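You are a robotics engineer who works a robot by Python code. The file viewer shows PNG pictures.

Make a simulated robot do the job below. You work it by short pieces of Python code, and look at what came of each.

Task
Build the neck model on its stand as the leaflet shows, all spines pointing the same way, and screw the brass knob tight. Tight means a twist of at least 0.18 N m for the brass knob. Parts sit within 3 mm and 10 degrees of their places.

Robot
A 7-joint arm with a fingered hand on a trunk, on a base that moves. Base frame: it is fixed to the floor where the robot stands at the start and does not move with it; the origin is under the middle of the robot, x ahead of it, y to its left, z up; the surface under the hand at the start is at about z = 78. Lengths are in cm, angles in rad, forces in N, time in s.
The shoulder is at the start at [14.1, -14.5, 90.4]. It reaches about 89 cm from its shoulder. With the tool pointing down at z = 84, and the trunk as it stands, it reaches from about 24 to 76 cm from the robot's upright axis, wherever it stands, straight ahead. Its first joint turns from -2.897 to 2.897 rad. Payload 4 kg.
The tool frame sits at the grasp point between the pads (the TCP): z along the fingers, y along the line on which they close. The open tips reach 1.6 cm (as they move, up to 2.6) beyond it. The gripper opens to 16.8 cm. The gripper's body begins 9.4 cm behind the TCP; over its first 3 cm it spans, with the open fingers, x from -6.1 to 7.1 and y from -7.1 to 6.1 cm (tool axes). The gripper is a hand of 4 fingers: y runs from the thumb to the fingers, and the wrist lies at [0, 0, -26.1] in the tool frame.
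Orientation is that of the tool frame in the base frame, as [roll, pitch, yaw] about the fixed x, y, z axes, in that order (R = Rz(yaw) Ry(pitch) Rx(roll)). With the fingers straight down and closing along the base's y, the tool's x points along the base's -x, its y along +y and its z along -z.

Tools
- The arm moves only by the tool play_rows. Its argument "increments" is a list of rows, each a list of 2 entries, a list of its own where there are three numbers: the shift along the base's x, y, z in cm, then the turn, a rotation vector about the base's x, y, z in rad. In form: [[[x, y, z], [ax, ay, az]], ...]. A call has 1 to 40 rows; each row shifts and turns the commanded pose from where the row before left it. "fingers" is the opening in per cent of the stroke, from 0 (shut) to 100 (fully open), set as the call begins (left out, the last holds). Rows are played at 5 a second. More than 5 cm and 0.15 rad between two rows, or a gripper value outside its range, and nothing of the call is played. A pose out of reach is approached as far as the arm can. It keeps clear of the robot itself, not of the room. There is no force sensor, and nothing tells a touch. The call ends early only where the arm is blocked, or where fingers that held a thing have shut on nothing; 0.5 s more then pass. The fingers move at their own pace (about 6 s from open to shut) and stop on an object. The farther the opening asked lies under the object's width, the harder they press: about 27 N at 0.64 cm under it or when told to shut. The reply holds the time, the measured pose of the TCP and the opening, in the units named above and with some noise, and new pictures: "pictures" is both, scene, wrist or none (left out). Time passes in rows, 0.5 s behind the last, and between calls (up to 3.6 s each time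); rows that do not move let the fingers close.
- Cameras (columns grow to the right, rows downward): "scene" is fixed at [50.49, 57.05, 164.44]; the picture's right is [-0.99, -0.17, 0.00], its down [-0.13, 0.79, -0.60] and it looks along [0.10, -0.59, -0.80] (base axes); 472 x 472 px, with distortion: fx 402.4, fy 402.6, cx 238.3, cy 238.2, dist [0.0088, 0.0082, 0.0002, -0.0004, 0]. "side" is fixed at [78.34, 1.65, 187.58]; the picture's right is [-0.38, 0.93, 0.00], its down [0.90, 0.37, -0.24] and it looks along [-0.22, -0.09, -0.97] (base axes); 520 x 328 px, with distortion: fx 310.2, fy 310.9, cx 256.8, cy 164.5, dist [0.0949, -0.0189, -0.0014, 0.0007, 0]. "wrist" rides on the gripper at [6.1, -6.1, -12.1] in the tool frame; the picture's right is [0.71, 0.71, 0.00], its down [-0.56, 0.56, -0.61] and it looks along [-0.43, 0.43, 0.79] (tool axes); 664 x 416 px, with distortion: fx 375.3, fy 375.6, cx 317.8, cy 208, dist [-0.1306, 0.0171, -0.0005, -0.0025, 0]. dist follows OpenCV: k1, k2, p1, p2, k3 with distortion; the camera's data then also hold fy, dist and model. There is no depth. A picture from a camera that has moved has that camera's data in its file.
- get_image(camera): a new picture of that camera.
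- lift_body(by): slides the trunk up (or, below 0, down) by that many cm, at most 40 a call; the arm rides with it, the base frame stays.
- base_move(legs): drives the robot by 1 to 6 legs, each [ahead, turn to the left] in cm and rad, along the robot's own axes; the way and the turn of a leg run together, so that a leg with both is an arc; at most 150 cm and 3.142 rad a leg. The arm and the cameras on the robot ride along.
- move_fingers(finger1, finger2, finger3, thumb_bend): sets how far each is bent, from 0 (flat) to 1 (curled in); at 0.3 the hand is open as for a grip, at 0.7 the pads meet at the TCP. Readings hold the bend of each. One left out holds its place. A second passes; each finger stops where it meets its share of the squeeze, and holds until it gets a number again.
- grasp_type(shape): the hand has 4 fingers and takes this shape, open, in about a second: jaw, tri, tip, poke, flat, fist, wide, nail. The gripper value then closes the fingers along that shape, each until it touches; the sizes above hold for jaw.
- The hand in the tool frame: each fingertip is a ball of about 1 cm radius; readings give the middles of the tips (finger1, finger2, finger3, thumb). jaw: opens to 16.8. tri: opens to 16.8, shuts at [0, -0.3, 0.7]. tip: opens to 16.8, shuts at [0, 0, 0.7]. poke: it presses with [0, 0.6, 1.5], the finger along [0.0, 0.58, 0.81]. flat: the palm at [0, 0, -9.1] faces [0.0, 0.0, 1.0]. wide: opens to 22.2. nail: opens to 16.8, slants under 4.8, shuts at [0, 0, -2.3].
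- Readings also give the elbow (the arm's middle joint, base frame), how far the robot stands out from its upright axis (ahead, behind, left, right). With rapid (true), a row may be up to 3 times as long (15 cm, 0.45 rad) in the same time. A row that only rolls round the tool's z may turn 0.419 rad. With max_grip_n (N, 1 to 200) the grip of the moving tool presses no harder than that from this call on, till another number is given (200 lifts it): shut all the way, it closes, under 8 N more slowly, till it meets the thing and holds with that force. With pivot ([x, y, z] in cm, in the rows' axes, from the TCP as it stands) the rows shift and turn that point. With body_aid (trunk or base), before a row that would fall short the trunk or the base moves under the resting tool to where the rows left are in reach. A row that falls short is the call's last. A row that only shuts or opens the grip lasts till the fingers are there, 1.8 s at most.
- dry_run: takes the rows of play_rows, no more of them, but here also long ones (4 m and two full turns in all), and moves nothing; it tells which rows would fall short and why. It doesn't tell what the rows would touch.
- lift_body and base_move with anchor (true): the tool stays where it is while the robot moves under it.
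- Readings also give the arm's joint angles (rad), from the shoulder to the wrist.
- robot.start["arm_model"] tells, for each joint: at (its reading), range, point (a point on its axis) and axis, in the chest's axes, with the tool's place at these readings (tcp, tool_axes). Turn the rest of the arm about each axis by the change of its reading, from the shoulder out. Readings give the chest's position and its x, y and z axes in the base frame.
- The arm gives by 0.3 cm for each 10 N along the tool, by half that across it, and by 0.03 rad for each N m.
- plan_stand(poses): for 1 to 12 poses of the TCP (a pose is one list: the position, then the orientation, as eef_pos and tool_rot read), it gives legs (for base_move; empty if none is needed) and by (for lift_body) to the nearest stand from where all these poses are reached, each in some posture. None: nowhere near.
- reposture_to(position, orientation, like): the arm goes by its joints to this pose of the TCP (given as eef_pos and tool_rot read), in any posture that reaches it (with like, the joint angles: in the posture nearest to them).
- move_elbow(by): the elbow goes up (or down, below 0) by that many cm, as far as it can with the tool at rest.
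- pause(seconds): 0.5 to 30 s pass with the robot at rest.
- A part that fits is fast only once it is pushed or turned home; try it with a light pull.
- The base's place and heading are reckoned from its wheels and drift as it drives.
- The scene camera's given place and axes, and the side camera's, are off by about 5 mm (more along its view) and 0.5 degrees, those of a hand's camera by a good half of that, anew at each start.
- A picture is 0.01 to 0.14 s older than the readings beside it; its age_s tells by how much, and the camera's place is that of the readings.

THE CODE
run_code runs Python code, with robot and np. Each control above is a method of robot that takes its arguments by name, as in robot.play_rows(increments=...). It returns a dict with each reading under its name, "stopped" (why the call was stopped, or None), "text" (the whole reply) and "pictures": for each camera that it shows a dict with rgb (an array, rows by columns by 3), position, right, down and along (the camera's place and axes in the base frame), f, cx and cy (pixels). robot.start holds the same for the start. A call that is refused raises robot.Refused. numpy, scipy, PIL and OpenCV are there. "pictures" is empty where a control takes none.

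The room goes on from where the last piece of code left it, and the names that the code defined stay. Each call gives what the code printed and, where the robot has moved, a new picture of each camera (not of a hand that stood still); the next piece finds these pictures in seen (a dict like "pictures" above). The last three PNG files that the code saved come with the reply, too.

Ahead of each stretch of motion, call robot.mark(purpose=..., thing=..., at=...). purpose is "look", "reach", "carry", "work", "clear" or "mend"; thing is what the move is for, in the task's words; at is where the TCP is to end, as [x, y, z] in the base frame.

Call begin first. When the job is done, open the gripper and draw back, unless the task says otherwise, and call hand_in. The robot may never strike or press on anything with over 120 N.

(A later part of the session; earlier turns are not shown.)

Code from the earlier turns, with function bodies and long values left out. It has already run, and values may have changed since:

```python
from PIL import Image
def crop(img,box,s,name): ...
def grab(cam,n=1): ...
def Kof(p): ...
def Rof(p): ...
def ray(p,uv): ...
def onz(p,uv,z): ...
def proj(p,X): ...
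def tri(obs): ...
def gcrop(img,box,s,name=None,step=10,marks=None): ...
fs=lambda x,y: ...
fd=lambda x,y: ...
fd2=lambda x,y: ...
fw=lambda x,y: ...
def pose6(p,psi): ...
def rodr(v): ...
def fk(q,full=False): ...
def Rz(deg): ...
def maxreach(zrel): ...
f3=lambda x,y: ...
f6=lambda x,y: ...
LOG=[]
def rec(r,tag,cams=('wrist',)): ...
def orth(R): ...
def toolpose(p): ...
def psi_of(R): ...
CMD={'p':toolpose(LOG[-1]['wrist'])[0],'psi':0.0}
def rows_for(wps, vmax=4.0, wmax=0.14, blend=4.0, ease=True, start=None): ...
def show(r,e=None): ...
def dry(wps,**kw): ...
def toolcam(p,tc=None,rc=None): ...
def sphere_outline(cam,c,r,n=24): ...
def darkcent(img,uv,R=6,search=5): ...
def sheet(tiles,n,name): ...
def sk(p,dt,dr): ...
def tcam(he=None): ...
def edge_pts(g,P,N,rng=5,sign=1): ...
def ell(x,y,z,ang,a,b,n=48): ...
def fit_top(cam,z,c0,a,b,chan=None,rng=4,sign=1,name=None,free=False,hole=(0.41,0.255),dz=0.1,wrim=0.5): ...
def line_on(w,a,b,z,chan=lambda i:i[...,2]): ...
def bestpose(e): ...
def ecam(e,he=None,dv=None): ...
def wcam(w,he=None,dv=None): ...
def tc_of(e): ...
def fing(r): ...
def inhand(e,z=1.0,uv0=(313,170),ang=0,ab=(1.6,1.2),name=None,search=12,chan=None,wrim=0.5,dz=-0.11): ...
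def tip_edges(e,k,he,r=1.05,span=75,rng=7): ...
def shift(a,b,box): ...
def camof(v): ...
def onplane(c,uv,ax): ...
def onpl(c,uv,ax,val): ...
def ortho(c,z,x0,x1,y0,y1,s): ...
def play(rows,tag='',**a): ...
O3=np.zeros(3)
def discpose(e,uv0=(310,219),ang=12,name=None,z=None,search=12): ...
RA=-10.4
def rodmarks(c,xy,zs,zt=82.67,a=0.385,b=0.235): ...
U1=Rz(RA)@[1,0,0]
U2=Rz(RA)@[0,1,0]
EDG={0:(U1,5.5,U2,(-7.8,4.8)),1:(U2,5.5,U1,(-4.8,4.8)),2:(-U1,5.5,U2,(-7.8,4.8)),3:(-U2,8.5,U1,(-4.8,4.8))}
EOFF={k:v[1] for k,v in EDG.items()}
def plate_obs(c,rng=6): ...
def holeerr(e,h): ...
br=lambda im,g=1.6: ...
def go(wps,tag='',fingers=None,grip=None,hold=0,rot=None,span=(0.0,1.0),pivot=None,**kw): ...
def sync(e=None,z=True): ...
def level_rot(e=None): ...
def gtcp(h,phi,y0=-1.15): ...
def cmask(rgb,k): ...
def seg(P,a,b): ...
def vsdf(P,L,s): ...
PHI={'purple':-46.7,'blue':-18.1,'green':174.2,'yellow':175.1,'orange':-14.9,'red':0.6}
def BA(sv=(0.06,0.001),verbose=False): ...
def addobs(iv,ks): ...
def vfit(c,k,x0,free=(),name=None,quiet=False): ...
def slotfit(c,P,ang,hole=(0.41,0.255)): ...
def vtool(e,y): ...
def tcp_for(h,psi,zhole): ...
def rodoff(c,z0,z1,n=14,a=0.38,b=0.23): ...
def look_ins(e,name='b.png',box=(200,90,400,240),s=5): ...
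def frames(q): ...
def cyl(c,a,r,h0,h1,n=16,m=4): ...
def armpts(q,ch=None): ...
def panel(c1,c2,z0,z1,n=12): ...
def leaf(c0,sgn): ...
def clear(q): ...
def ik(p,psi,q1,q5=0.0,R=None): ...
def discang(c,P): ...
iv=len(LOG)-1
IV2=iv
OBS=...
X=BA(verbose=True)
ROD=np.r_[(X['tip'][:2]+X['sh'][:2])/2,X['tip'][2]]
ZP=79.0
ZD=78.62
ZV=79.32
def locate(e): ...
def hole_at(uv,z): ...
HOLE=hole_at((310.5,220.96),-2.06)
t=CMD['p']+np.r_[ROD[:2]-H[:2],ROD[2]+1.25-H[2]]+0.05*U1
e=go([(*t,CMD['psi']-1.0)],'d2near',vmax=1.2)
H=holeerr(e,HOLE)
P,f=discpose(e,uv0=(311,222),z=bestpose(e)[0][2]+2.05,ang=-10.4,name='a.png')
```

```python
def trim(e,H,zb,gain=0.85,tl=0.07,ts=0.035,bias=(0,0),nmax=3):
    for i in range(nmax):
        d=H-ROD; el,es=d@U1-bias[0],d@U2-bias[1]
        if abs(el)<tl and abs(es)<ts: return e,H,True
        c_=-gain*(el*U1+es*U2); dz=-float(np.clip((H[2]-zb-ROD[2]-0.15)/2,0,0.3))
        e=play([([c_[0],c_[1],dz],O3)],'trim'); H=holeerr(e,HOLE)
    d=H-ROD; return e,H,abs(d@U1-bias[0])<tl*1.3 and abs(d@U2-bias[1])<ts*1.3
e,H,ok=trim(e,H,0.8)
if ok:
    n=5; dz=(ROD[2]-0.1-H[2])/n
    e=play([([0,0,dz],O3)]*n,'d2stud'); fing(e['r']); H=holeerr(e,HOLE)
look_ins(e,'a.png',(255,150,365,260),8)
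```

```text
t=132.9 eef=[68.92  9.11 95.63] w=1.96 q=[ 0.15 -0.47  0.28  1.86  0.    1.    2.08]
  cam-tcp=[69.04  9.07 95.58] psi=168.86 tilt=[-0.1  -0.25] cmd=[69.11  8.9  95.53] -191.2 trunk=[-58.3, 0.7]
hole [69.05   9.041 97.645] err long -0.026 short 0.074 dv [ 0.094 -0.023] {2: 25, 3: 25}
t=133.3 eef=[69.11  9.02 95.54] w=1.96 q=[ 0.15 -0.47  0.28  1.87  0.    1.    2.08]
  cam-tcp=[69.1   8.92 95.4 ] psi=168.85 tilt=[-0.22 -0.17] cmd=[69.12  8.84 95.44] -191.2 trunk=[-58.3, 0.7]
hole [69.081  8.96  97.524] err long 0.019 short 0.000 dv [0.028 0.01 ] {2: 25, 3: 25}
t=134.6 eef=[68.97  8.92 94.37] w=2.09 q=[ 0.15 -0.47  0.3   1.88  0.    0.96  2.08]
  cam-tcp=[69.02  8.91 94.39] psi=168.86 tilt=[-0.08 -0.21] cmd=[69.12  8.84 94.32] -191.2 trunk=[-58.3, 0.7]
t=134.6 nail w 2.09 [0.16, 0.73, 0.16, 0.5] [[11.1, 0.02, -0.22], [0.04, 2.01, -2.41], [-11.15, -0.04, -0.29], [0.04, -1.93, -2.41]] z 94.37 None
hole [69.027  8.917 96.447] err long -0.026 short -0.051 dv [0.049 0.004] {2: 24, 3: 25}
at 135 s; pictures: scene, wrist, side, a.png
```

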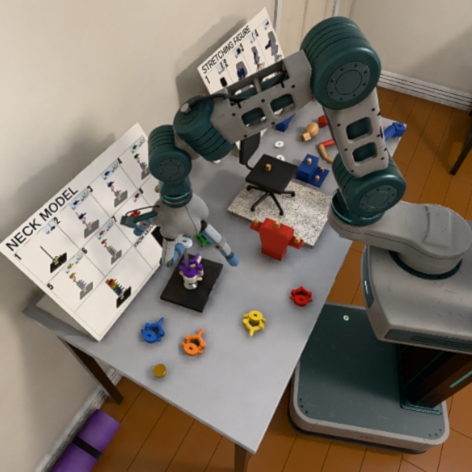

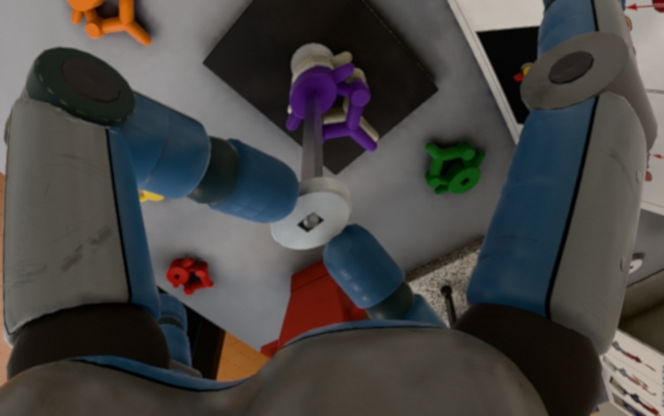

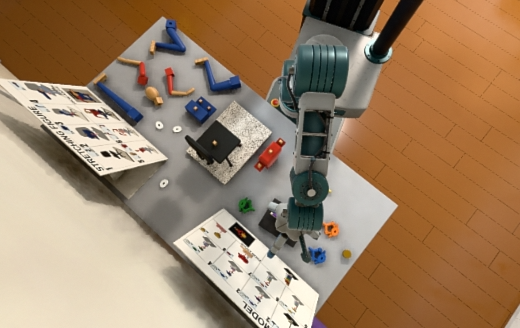

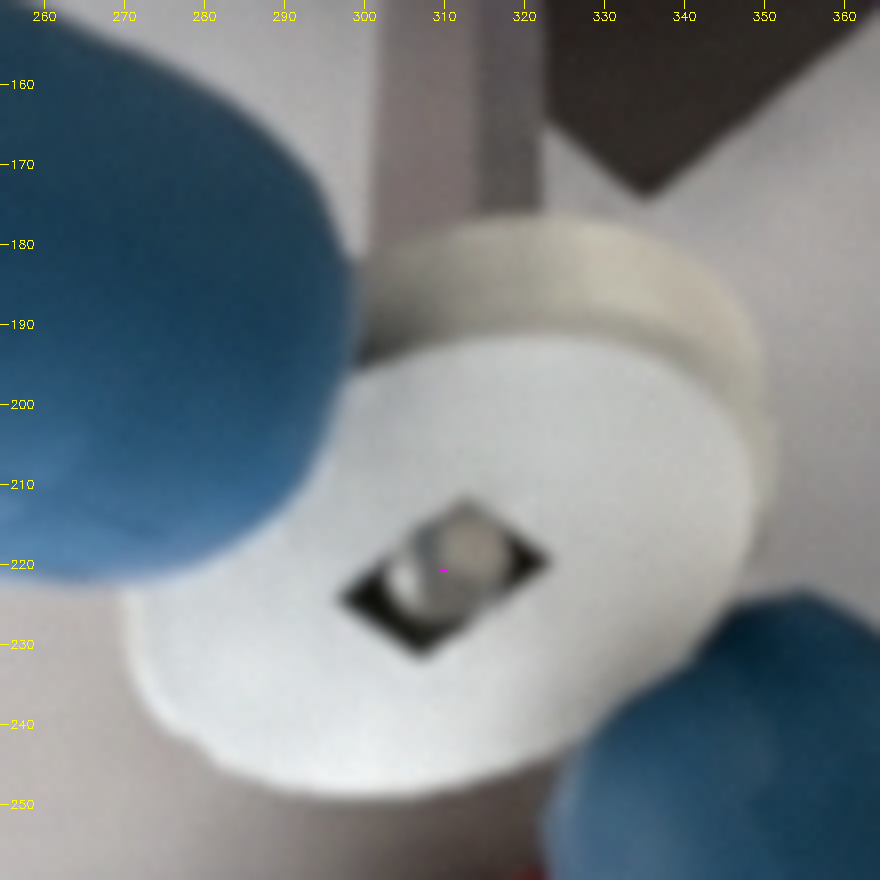

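```python
d=0.03*U1+0.03*U2
e=play([([d[0],d[1],-0.25],O3)]+[([0,0,-0.3],O3)]*3+[([0,0,-0.6],O3)]+[([0,0,-0.9],O3)]*3+[([0,0,-0.5],O3),([0,0,-0.3],O3)],'d2slide'); fing(e['r']); H=holeerr(e,HOLE)
Image.fromarray(e['wrist']['rgb']).save('a.png')
robot.mark(purpose='clear',thing='second white disc',at=[69.1,8.9,100])
e=go([(*CMD['p'],CMD['psi'])],'d2rel',fingers=27,grip=10); fing(e['r']); locate(e); c=ecam(e,None,e['dv'])
gcrop(e['wrist']['rgb'],(240,60,400,220),6,'b.png',marks=proj(c,ell(*ROD[:2],82.69+0.8+1.5+0.8-0.11,RA,1.6,1.2,24)))
```

```text
t=136.9 eef=[69.01  8.92 89.04] w=2.03 q=[ 0.15 -0.46  0.4   1.93  0.    0.81  2.08]
  cam-tcp=[69.24  9.08 89.02] psi=168.83 tilt=[-0.21 -0.34] cmd=[69.15  8.86 89.07] -191.2 trunk=[-58.3, 0.7]
t=136.9 nail w 2.03 [0.16, 0.73, 0.16, 0.51] [[11.1, 0.02, -0.22], [0.04, 2.01, -2.41], [-11.15, -0.04, -0.29], [0.04, -1.93, -2.41]] z 89.04 None
hole [69.054  8.993 91.128] err long -0.013 short 0.028 dv [-0.02   0.015] {2: 9, 3: 19}
t=138.4 eef=[68.99  8.92 89.07] w=4.56 q=[ 0.15 -0.46  0.4   1.94  0.    0.8   2.08]
  cam-tcp=[69.22  9.07 89.06] psi=168.83 tilt=[-0.12 -0.28] cmd=[69.15  8.86 89.07] -191.2 trunk=[-58.3, 0.7]
t=138.4 nail w 4.56 [0.05, 0.65, 0.05, 0.45] [[12.42, 0.04, -1.19], [-0.07, 3.21, -2.41], [-12.33, -0.04, -1.19], [0.02, -3.22, -2.34]] z 89.07 None
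at 138 s; pictures: scene, wrist, side, a.png, b.png
```

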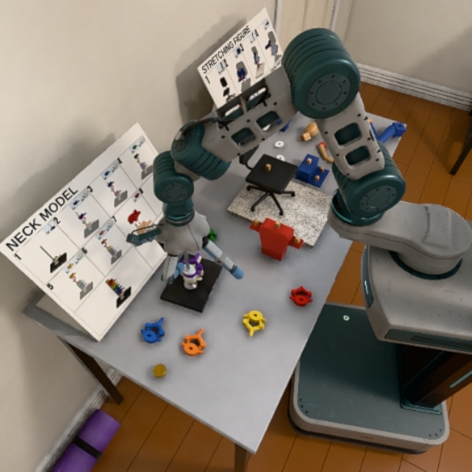

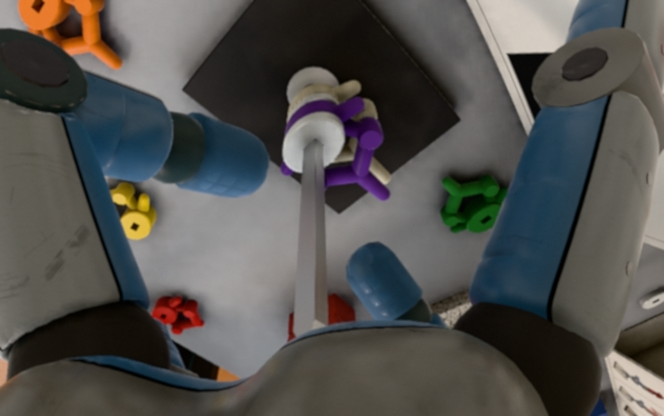

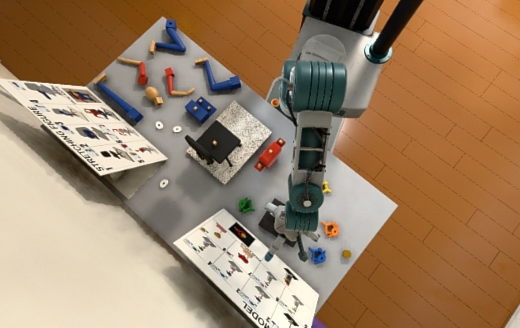

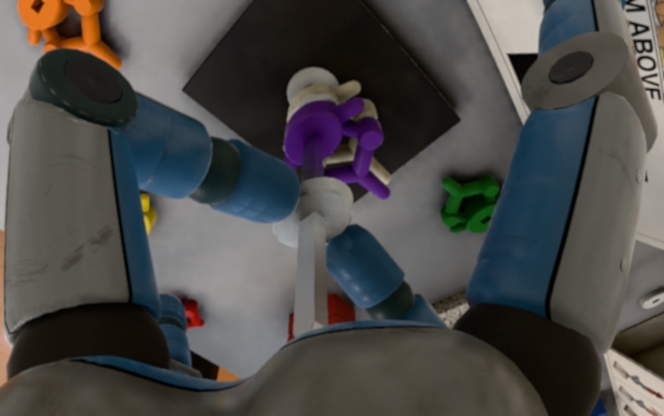

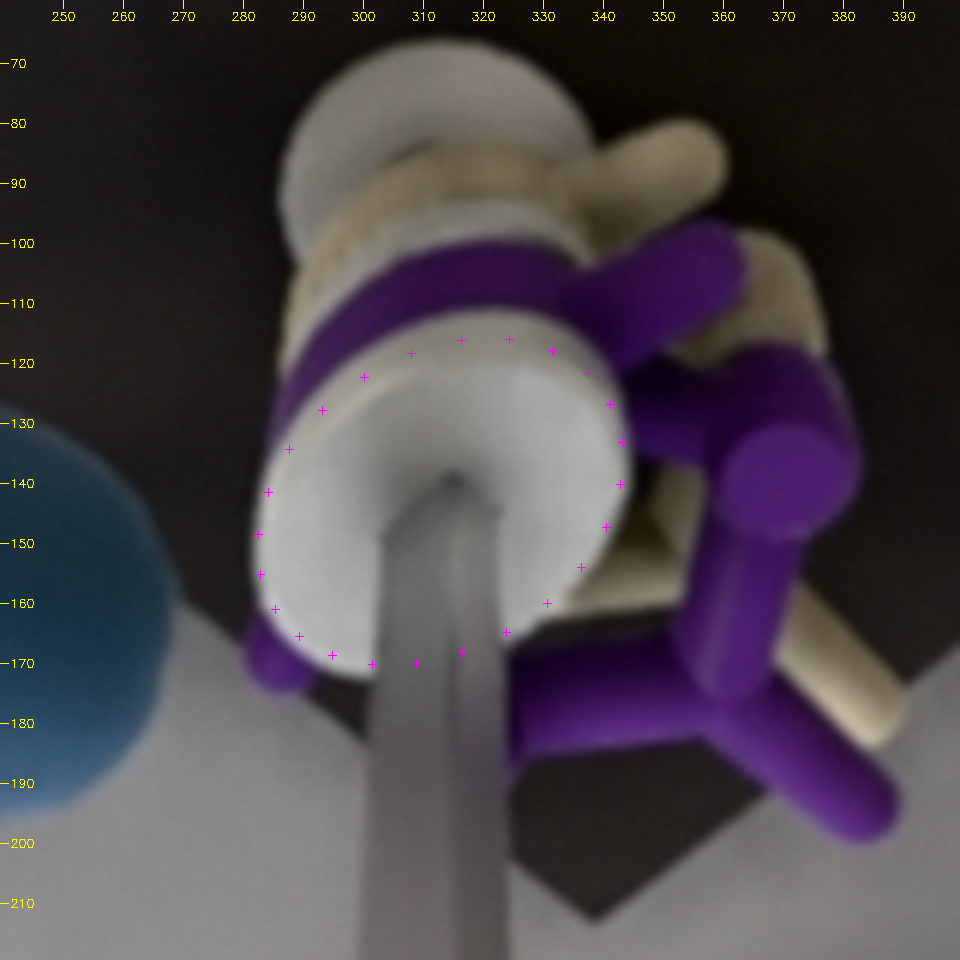

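```python
sync(); p=CMD['p']
e=go([(p[0],p[1],99.6,CMD['psi'])],'up',vmax=3.5)
g=gtcp(X['blue'],PHI['blue'],-1.3); psi=PHI['blue']-225
robot.mark(purpose='reach',thing='blue vertebra',at=[g[0],g[1],79.6])
r=robot.grasp_type(shape='jaw'); e=rec(r,'jaw'); sync()
e=go([(g[0]-0.5,g[1]-1.5,99.6,psi+8),(g[0],g[1],84,psi)],'Babove',fingers=36,grip=10,vmax=2.5); fing(e['r'])
y=vfit(ecam(e),'blue',(*X['blue'][:2],ZV,PHI['blue']),name='a.png'); vtool(e,y)
```

```text
t=139.8 eef=[68.94  9.03 99.72] w=4.57 q=[ 0.12 -0.43  0.21  1.8   0.    1.13  2.07]
  cam-tcp=[68.96  8.99 99.71] psi=168.91 tilt=[-0.01 -0.14] cmd=[69.08  8.97 99.6 ] -191.2 trunk=[-58.3, 0.7]
t=143.7 eef=[74.76 22.24 83.99] w=6.02 q=[-0.43  0.09  0.77  1.52 -0.    0.86  3.02]
  cam-tcp=[74.88 22.14 84.02] psi=116.79 tilt=[-0.47  0.08] cmd=[74.73 22.45 84.  ] -243.1 trunk=[-58.3, 0.7]
t=143.7 jaw w 6.02 [0.55, 0.56, 0.56, 0.56] [[4.02, 0.03, 0.72], [-0.01, 4.02, 0.73], [-3.89, -0.04, 0.65], [-0.1, -4.0, 0.67]] z 83.99 None
blue xyz [75.056 23.635 79.32 ] phi -18.3 tilt [0. 0.] n 92 med 0.019
  in tool [-1.171 -0.898  4.689] slot [-1.215 -0.898  4.69 ] ang -17.8 half [0.399 0.252] uv [282.61 136.02] phi-psi 225.0
at 144 s; pictures: scene, wrist, side, a.png
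```

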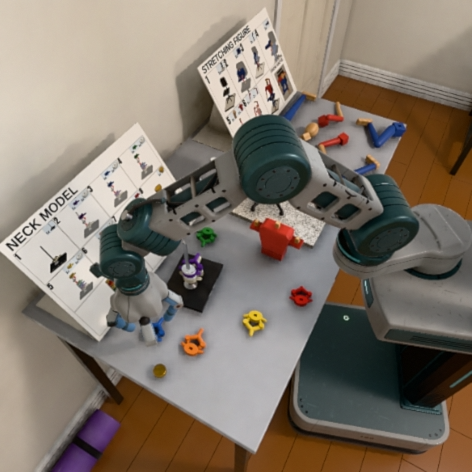

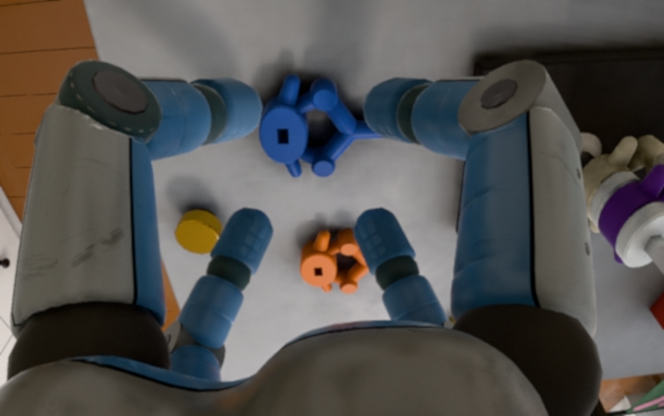

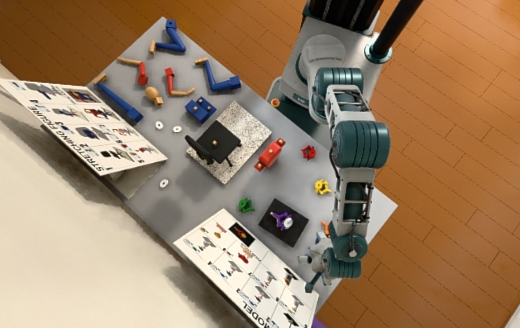

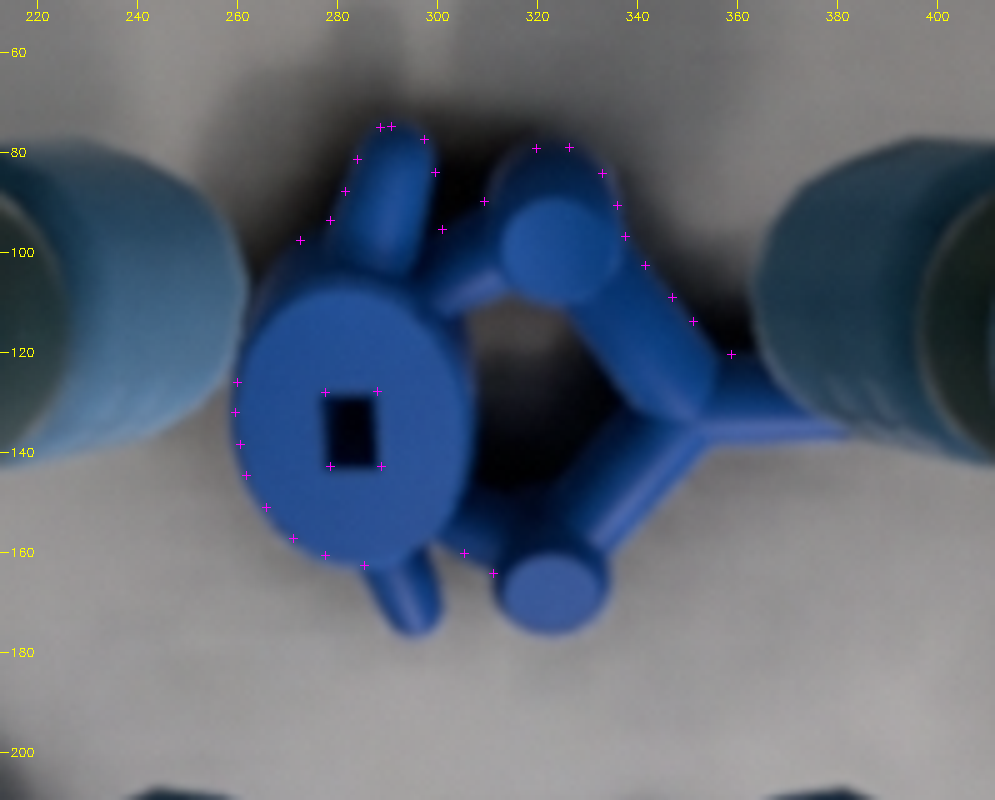

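```python
def vgrab(e,k,y,dphi,dpsi=0,z=79.72):
    sync(); g=gtcp(y,y[3],-1.33); psi=CMD['psi']+(y[3]-dphi+dpsi-CMD['psi']+180)%360-180
    e=go([(g[0],g[1],81.6,psi),(g[0],g[1],z,psi)],k+'down',vmax=1.6); fing(e['r']); y=vfit(ecam(e),k,y[:4]); vtool(e,y)
    e=go([(*CMD['p'],CMD['psi'])],k+'grip',fingers=0,grip=8,hold=2); fing(e['r']); y=vfit(ecam(e),k,y[:4]); h0=vtool(e,y)
    h0=hole_at(proj(tcam(),h0),np.mean([bestpose(x)[0][2] for x in LOG[-2:]])-ZV)
    e=go([(*CMD['p'][:2],81.3,CMD['psi'])],k+'lift',vmax=0.8); fing(e['r']); p,R=bestpose(e); y=vfit(ecam(e),k,(*(p+R@h0),y[3]),name='b.png'); h1=vtool(e,y)
    return e,h1,y
e,HOLE,y=vgrab(e,'blue',y,225,dpsi=1.2)
```

```text
t=145.0 eef=[74.61 22.62 79.76] w=6.01 q=[-0.44  0.08  0.87  1.52 -0.    0.76  3.01]
  cam-tcp=[74.78 22.58 79.69] psi=118.04 tilt=[-0.06  0.11] cmd=[74.64 22.37 79.72] -242.1 trunk=[-58.3, 0.7]
t=145.0 jaw w 6.01 [0.55, 0.56, 0.56, 0.56] [[4.02, 0.03, 0.72], [-0.01, 4.02, 0.73], [-3.89, -0.04, 0.65], [-0.1, -4.0, 0.67]] z 79.76 None
blue xyz [75.059 23.661 79.32 ] phi -18.6 tilt [0. 0.] n 179 med 0.032
  in tool [-0.81  -0.853  0.415] slot [-0.871 -0.849  0.415] ang -18.1 half [0.407 0.255] uv [281.41 180.78] phi-psi 223.4
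t=146.8 eef=[74.6  22.63 79.72] w=4.17 q=[-0.44  0.08  0.87  1.52 -0.    0.76  3.01]
  cam-tcp=[74.77 22.59 79.65] psi=118.05 tilt=[-0.08  0.15] cmd=[74.64 22.37 79.72] -242.1 trunk=[-58.3, 0.7]
t=146.8 jaw w 4.17 [0.61, 0.61, 0.6, 0.6] [[2.92, 0.0, 0.57], [0.0, 2.86, 0.54], [-3.05, -0.05, 0.65], [-0.07, -2.85, 0.57]] z 79.72 None
blue xyz [74.986 23.8   79.32 ] phi -18.5 tilt [0. 0.] n 135 med 0.044
  in tool [-0.957 -0.87   0.371] slot [-1.012 -0.836  0.372] ang -16.8 half [0.405 0.257] uv [279.21 183.64] phi-psi 223.5
t=147.9 eef=[74.67 22.47 81.22] w=4.17 q=[-0.44  0.09  0.83  1.52 -0.    0.79  3.  ]
  cam-tcp=[74.77 22.42 81.36] psi=118.04 tilt=[-0.11 -0.02] cmd=[74.64 22.37 81.3 ] -242.1 trunk=[-58.3, 0.7]
t=147.9 jaw w 4.17 [0.61, 0.61, 0.6, 0.6] [[2.92, 0.0, 0.57], [0.0, 2.86, 0.54], [-3.05, -0.05, 0.65], [-0.07, -2.85, 0.57]] z 81.22 None
blue xyz [74.929 23.638 80.898] phi -17.5 tilt [0. 0.] n 178 med 0.041
  in tool [-0.979 -0.767  0.393] slot [-1.024 -0.825  0.393] ang -16.2 half [0.405 0.256] uv [279.26 183.7 ] phi-psi 224.5
at 148 s; pictures: scene, wrist, side, b.png
```

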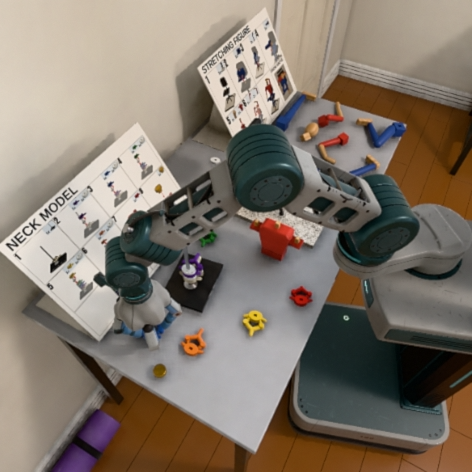

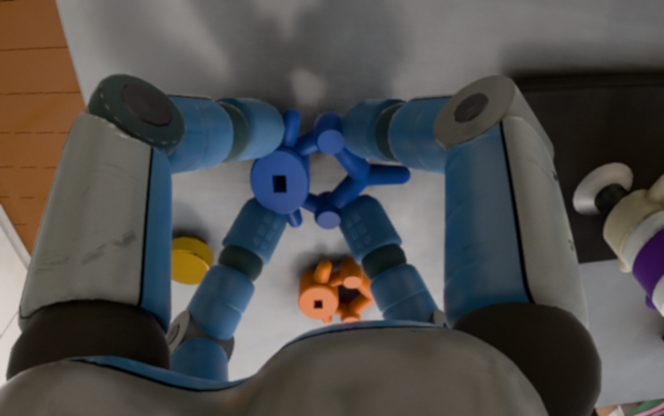

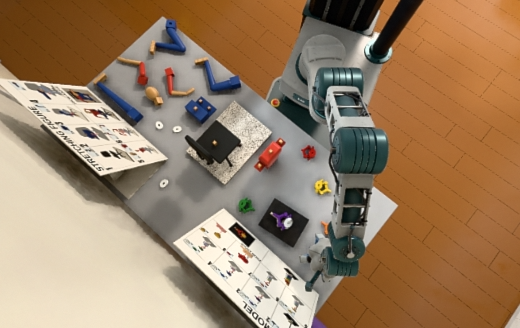

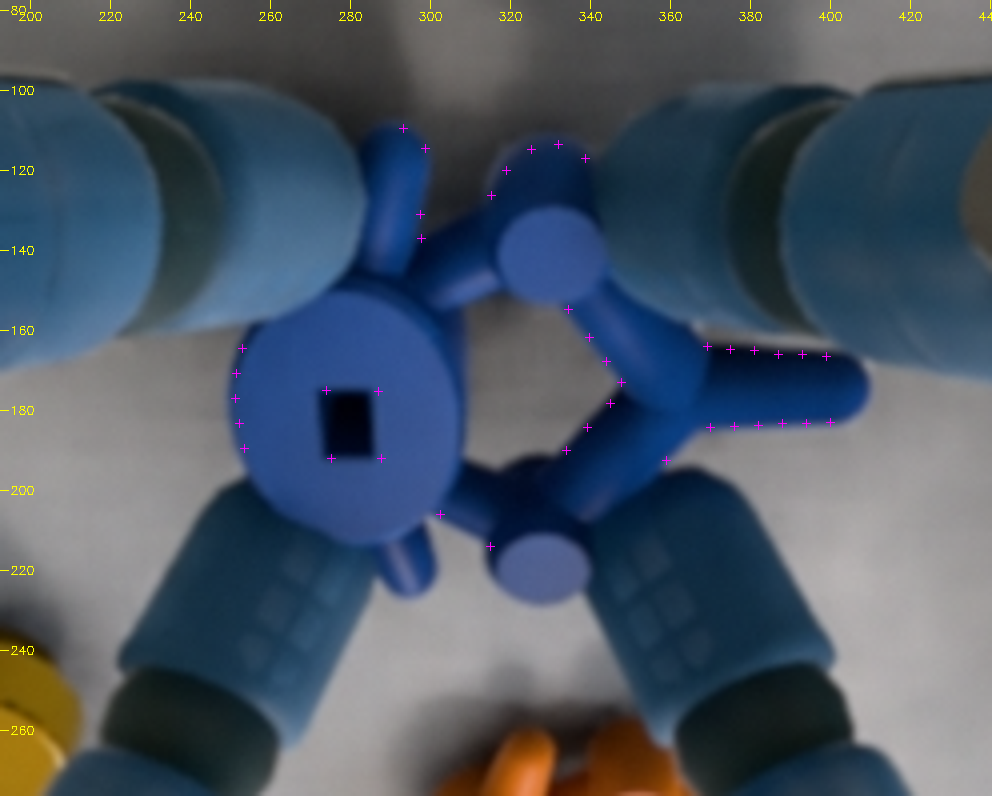

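```python
import inspect
psi=-235.4
t=tcp_for(HOLE,psi,ROD[2]+3.0); print(t)
robot.mark(purpose='carry',thing='blue vertebra',at=[float(t[0]),float(t[1]),89.5])
e=go([(73.8,20.0,101.0,-237),(t[0],t[1],101.0,psi),(*t,psi)],'Bhover',vmax=3.5,blend=5); fing(e['r'])
p,R=bestpose(e); y=vfit(ecam(e),'blue',(*(p+R@HOLE),RA),name='a.png'); h1=vtool(e,y)
H=holeerr(e,HOLE); look_ins(e)
```

```text
[68.96426827  7.65171209 99.89876564]
t=150.6 eef=[68.88  7.61 99.92] w=4.17 q=[-0.27  0.18  0.17  1.85 -0.    1.12  2.63]
  cam-tcp=[68.97  7.6  99.9 ] psi=124.59 tilt=[0.13 0.01] cmd=[68.96  7.65 99.9 ] -235.4 trunk=[-58.3, 0.7]
t=150.6 jaw w 4.17 [0.61, 0.61, 0.6, 0.6] [[2.92, 0.0, 0.57], [0.0, 2.86, 0.54], [-3.05, -0.05, 0.65], [-0.07, -2.85, 0.57]] z 99.92 None
blue xyz [69.025  8.867 99.496] phi -11.2 tilt [0. 0.] n 156 med 0.029
  in tool [-0.985 -0.811  0.393] slot [-1.019 -0.83   0.393] ang -10.3 half [0.404 0.258] uv [279.25 183.54] phi-psi 224.2
hole [69.15   8.916 99.496] err long 0.095 short -0.031 dv [0.135 0.008] {1: 23, 2: 5, 3: 24}
at 151 s; pictures: scene, wrist, side, a.png, b.png
```

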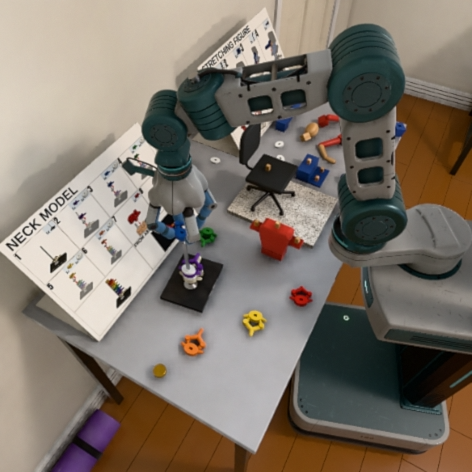

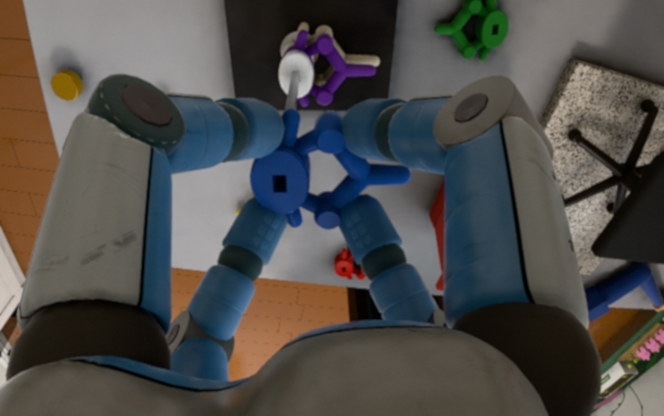

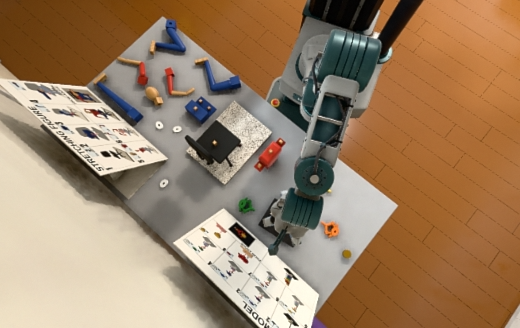

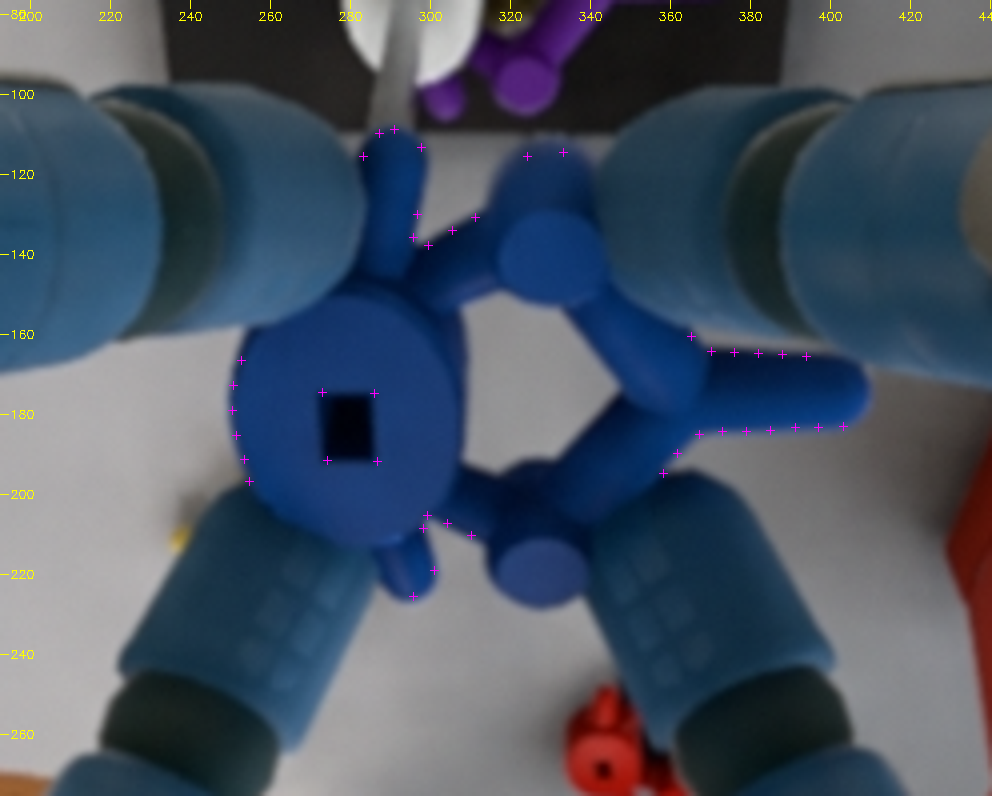

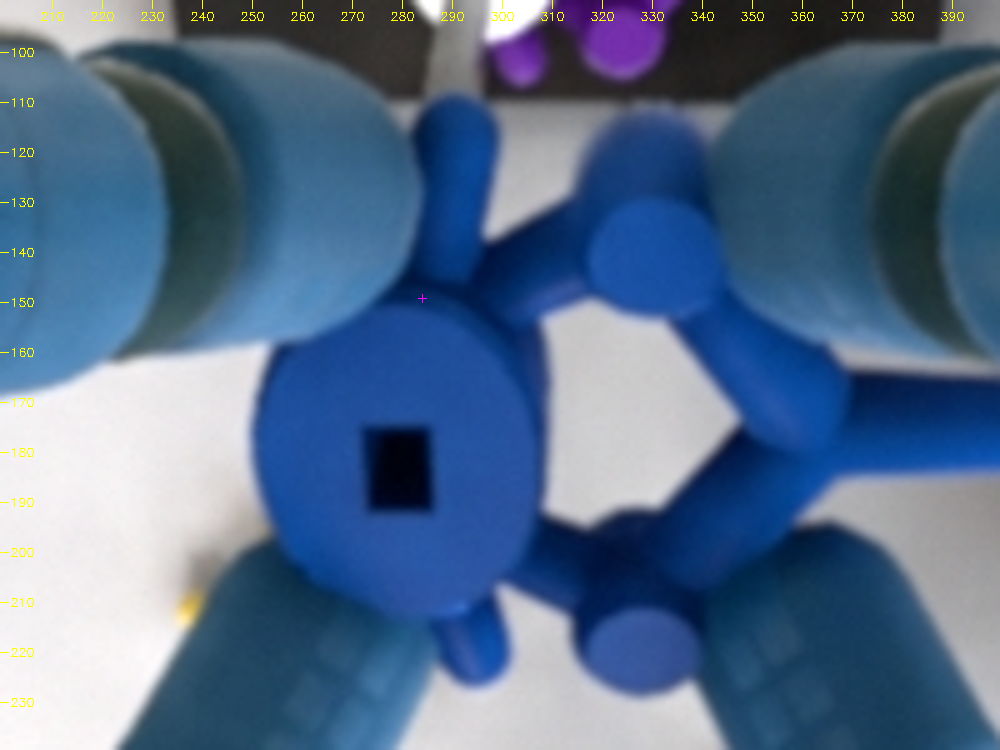

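```python
HOLE=(HOLE+h1)/2
d=H-ROD; c_=-0.5*d
e=play([([c_[0],c_[1],-0.7],O3),([0,0,-0.4],O3)],'Bnear'); H=holeerr(e,HOLE)
e,H,ok=trim(e,H,1.5,ts=0.05,tl=0.09); print(ok); look_ins(e)
```

```text
t=151.5 eef=[68.86  7.78 98.85] w=4.13 q=[-0.27  0.18  0.18  1.88  0.    1.08  2.63]
  cam-tcp=[68.98  7.7  98.77] psi=124.59 tilt=[0.05 0.01] cmd=[68.92  7.68 98.8 ] -235.4 trunk=[-58.3, 0.7]
hole [69.023  9.011 98.398] err long -0.047 short 0.040 dv [-0.    -0.002] {1: 23, 3: 23}
True
at 151 s; pictures: scene, wrist, side, b.png
```

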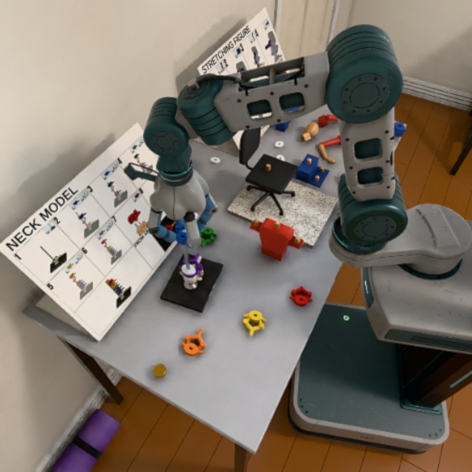

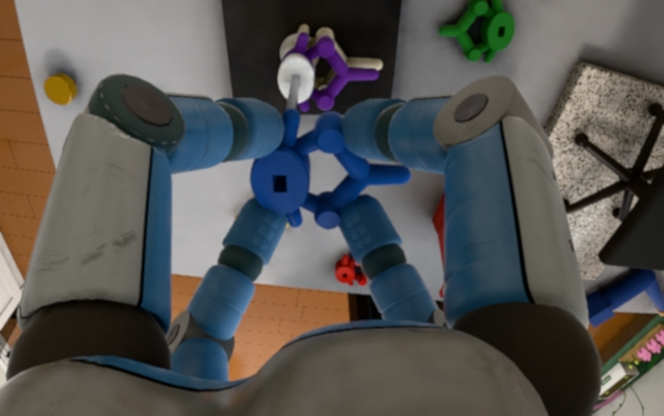

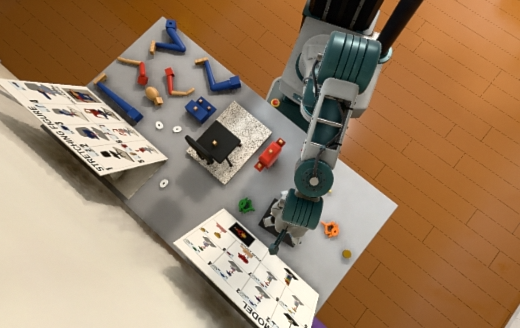

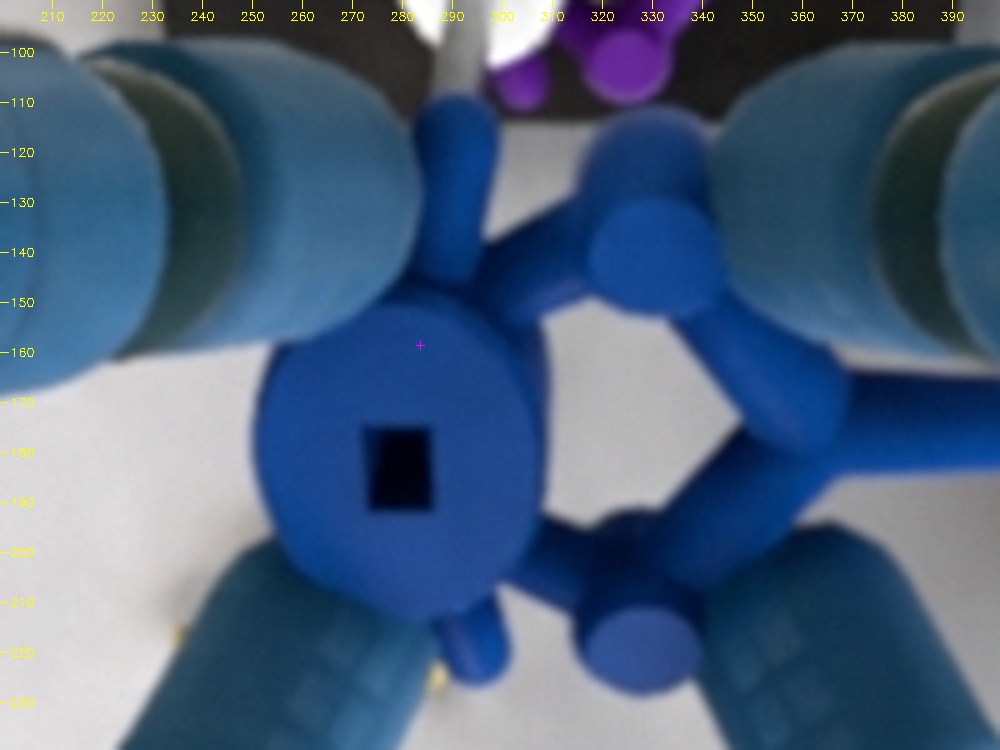

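```python
e=play([([0,0,-0.25],O3)]*5,'Bstud'); fing(e['r']); H=holeerr(e,HOLE)
p,R=bestpose(e); y=vfit(ecam(e),'blue',(*(p+R@HOLE),RA)); h1=vtool(e,y)
if np.linalg.norm(h1-HOLE)<0.12:
    e=play([([0,0,-0.25],O3)]*7,'Bsh'); fing(e['r']); H=holeerr(e,HOLE)
    p,R=bestpose(e); y=vfit(ecam(e),'blue',(*(p+R@HOLE),RA)); print(R.T@(y[:3]-p))
look_ins(e)
```

```text
t=153.0 eef=[68.89  7.68 97.58] w=4.1 q=[-0.27  0.18  0.2   1.9   0.    1.04  2.63]
  cam-tcp=[69.08  7.63 97.45] psi=124.60 tilt=[ 0.12 -0.1 ] cmd=[68.92  7.68 97.55] -235.4 trunk=[-58.3, 0.7]
t=153.0 jaw w 4.1 [0.61, 0.61, 0.6, 0.6] [[2.88, 0.01, 0.77], [0.0, 2.86, 0.54], [-3.05, -0.05, 0.65], [-0.07, -2.85, 0.57]] z 97.58 None
hole [69.069  8.992 97.151] err long 0.002 short 0.030 dv [0.002 0.012] {1: 21, 3: 21}
blue xyz [69.092  8.924 97.151] phi -11.3 tilt [0. 0.] n 163 med 0.030
  in tool [-0.961 -0.817  0.393] slot [-1.001 -0.83   0.393] ang -11.2 half [0.408 0.255] uv [279.56 183.28] phi-psi 224.1
t=154.9 eef=[68.97  7.81 95.76] w=4.1 q=[-0.28  0.19  0.23  1.93  0.    0.99  2.63]
  cam-tcp=[68.96  7.58 95.77] psi=124.56 tilt=[ 0.05 -0.12] cmd=[68.92  7.68 95.8 ] -235.4 trunk=[-58.3, 0.7]
t=154.9 jaw w 4.1 [0.61, 0.61, 0.6, 0.6] [[2.88, 0.01, 0.77], [0.0, 2.86, 0.54], [-3.05, -0.05, 0.65], [-0.07, -2.85, 0.57]] z 95.76 None
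hole [69.043  9.018 95.362] err long -0.028 short 0.050 dv [0.001 0.004] {1: 20, 3: 20}
blue xyz [69.039  8.946 95.362] phi -11.2 tilt [0. 0.] n 153 med 0.028
[-0.96745407 -0.78695941  0.39267671]
at 155 s; pictures: scene, wrist, side, b.png
```

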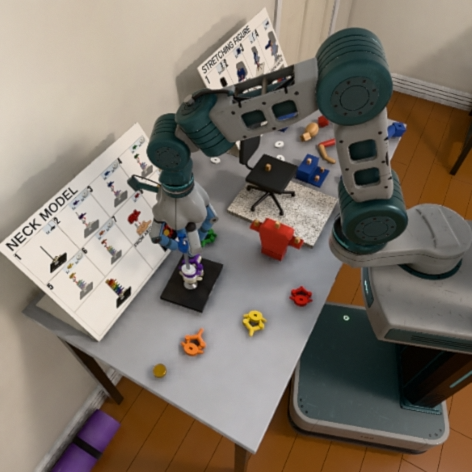

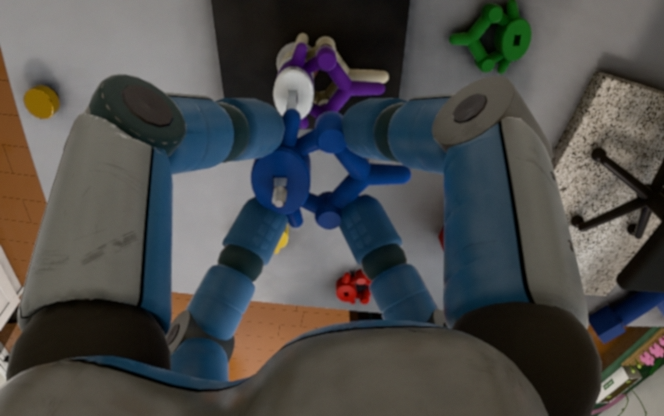

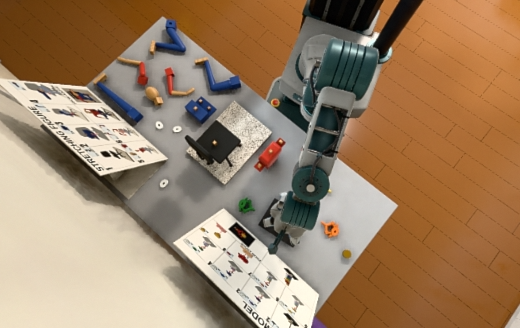

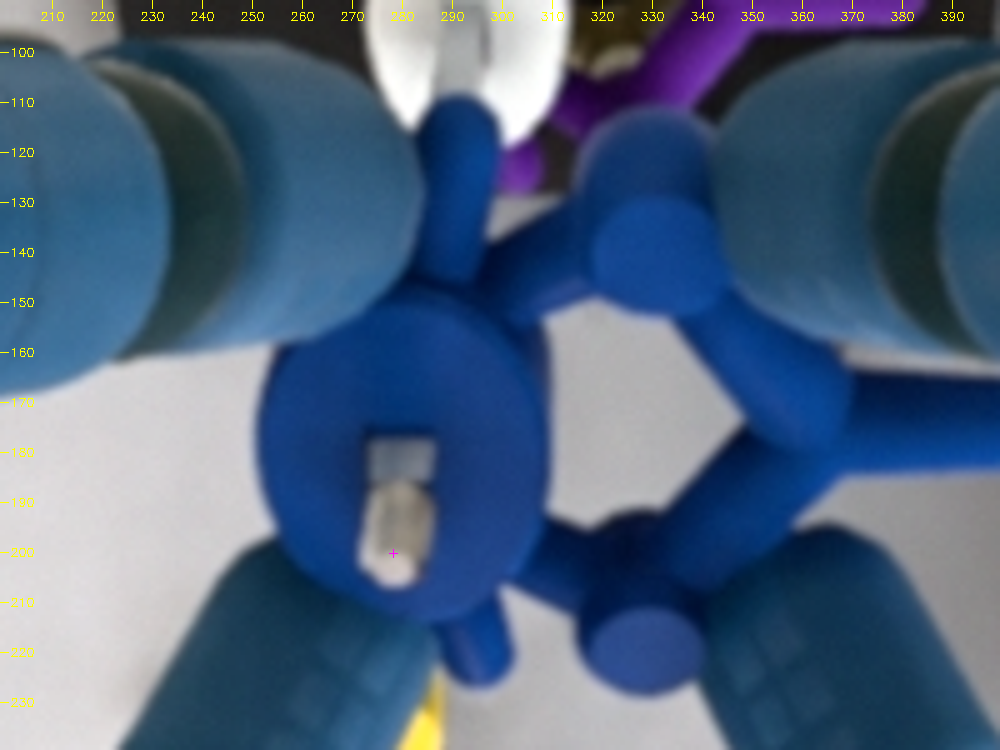

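```python
e=go([(*CMD['p'][:2],88.4,CMD['psi'])],'Bslide',vmax=1.4); fing(e['r']); H=holeerr(e,HOLE); look_ins(e,'a.png')
robot.mark(purpose='clear',thing='blue vertebra',at=[float(CMD['p'][0]),float(CMD['p'][1]),100.0])
e=play([(O3,O3)]*2,'Brel',fingers=36,max_grip_n=10); fing(e['r']); locate(e); look_ins(e)
```

```text
t=157.0 eef=[68.94  7.73 88.27] w=4.07 q=[-0.28  0.2   0.38  2.01  0.    0.75  2.62]
  cam-tcp=[69.06  7.64 88.38] psi=124.60 tilt=[ 0.24 -0.02] cmd=[68.92  7.68 88.4 ] -235.4 trunk=[-58.3, 0.7]
t=157.0 jaw w 4.07 [0.61, 0.61, 0.6, 0.6] [[2.88, 0.01, 0.77], [0.0, 2.86, 0.54], [-3.05, -0.05, 0.65], [-0.07, -2.85, 0.57]] z 88.27 None
hole [69.072  9.006 87.923] err long 0.003 short 0.044 dv [0.014 0.019] {1: 14, 2: 4, 3: 14}
t=158.2 eef=[68.88  7.91 88.43] w=6.08 q=[-0.28  0.2   0.38  2.01  0.    0.75  2.63]
  cam-tcp=[68.92  7.78 88.26] psi=124.64 tilt=[0.14 0.  ] cmd=[68.92  7.68 88.4 ] -235.4 trunk=[-58.3, 0.7]
t=158.2 jaw w 6.08 [0.55, 0.55, 0.56, 0.55] [[4.01, -0.01, 0.74], [-0.01, 4.07, 0.57], [-4.0, 0.01, 0.63], [0.01, -4.03, 0.67]] z 88.43 None
at 158 s; pictures: scene, wrist, side, a.png, b.png
```

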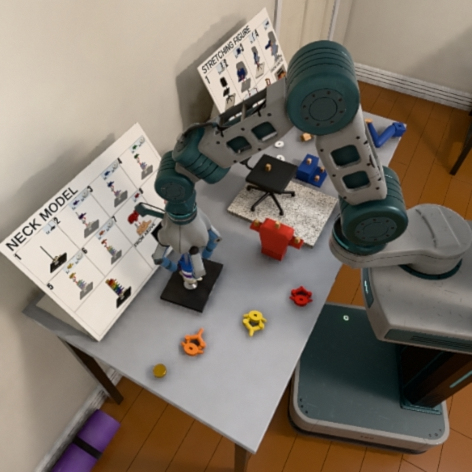

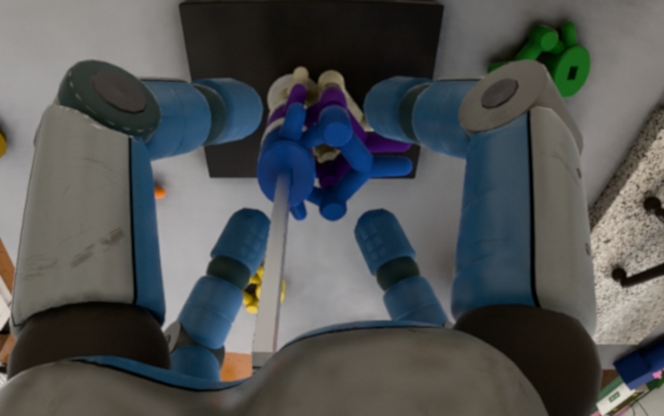

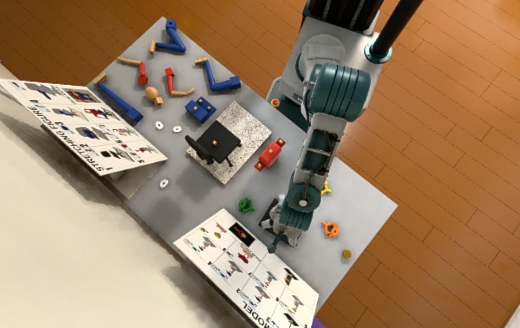

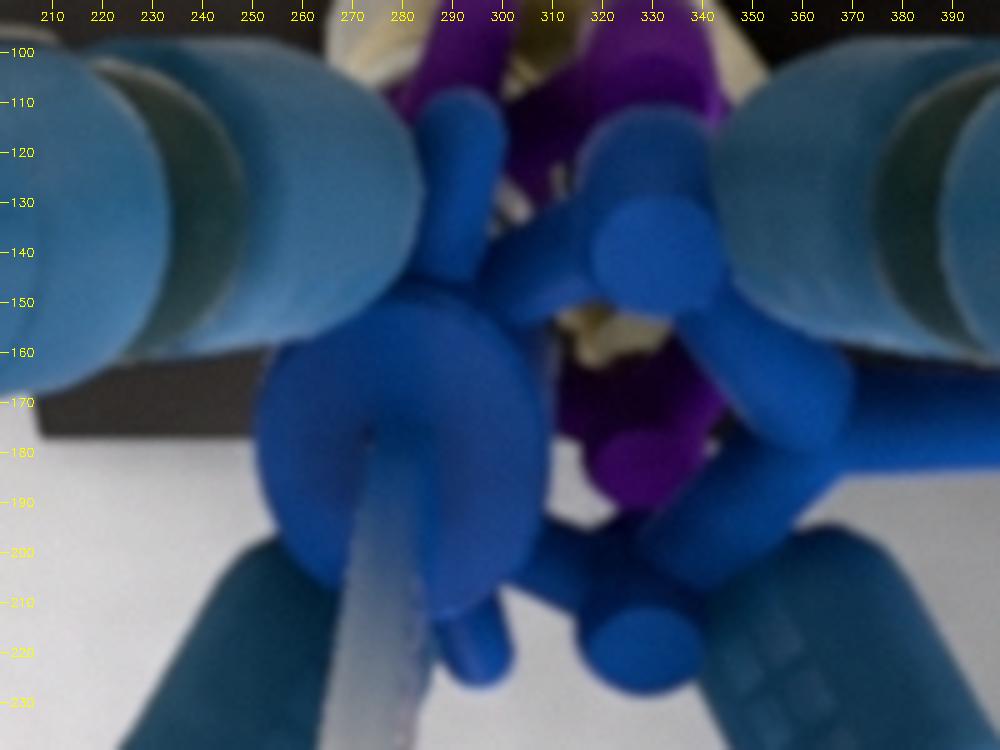

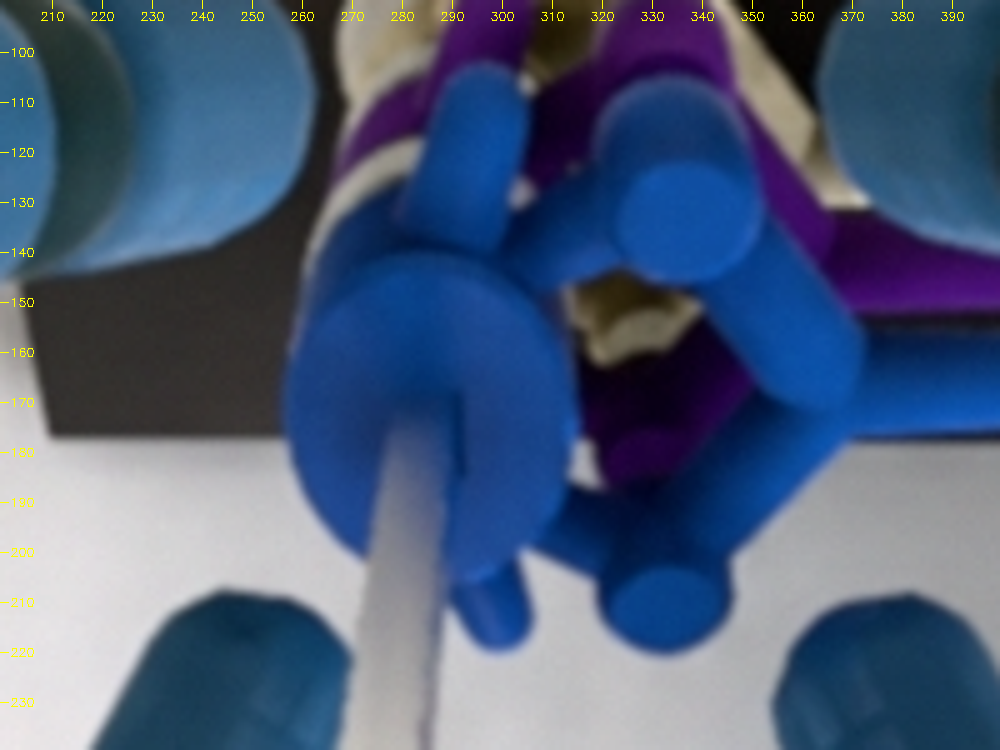

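```python
y=vfit(ecam(e,None,e['dv']),'blue',(*ROD[:2],87.4,RA),free=(2,))
gcrop(seen['side']['rgb'],(60,20,300,230),4,'a.png',step=20)
Image.fromarray(br(LOG[69]['wrist']['rgb'],1.3)).resize((1328,832)).save('b.png')
gcrop(seen['scene']['rgb'],(180,60,360,240),5,'c.png',step=20)
```

```text
blue xyz [71.234  7.809 90.7  ] phi -24.6 tilt [0. 0.] n 199 med 0.146
at 158 s; pictures: a.png, b.png, c.png
```

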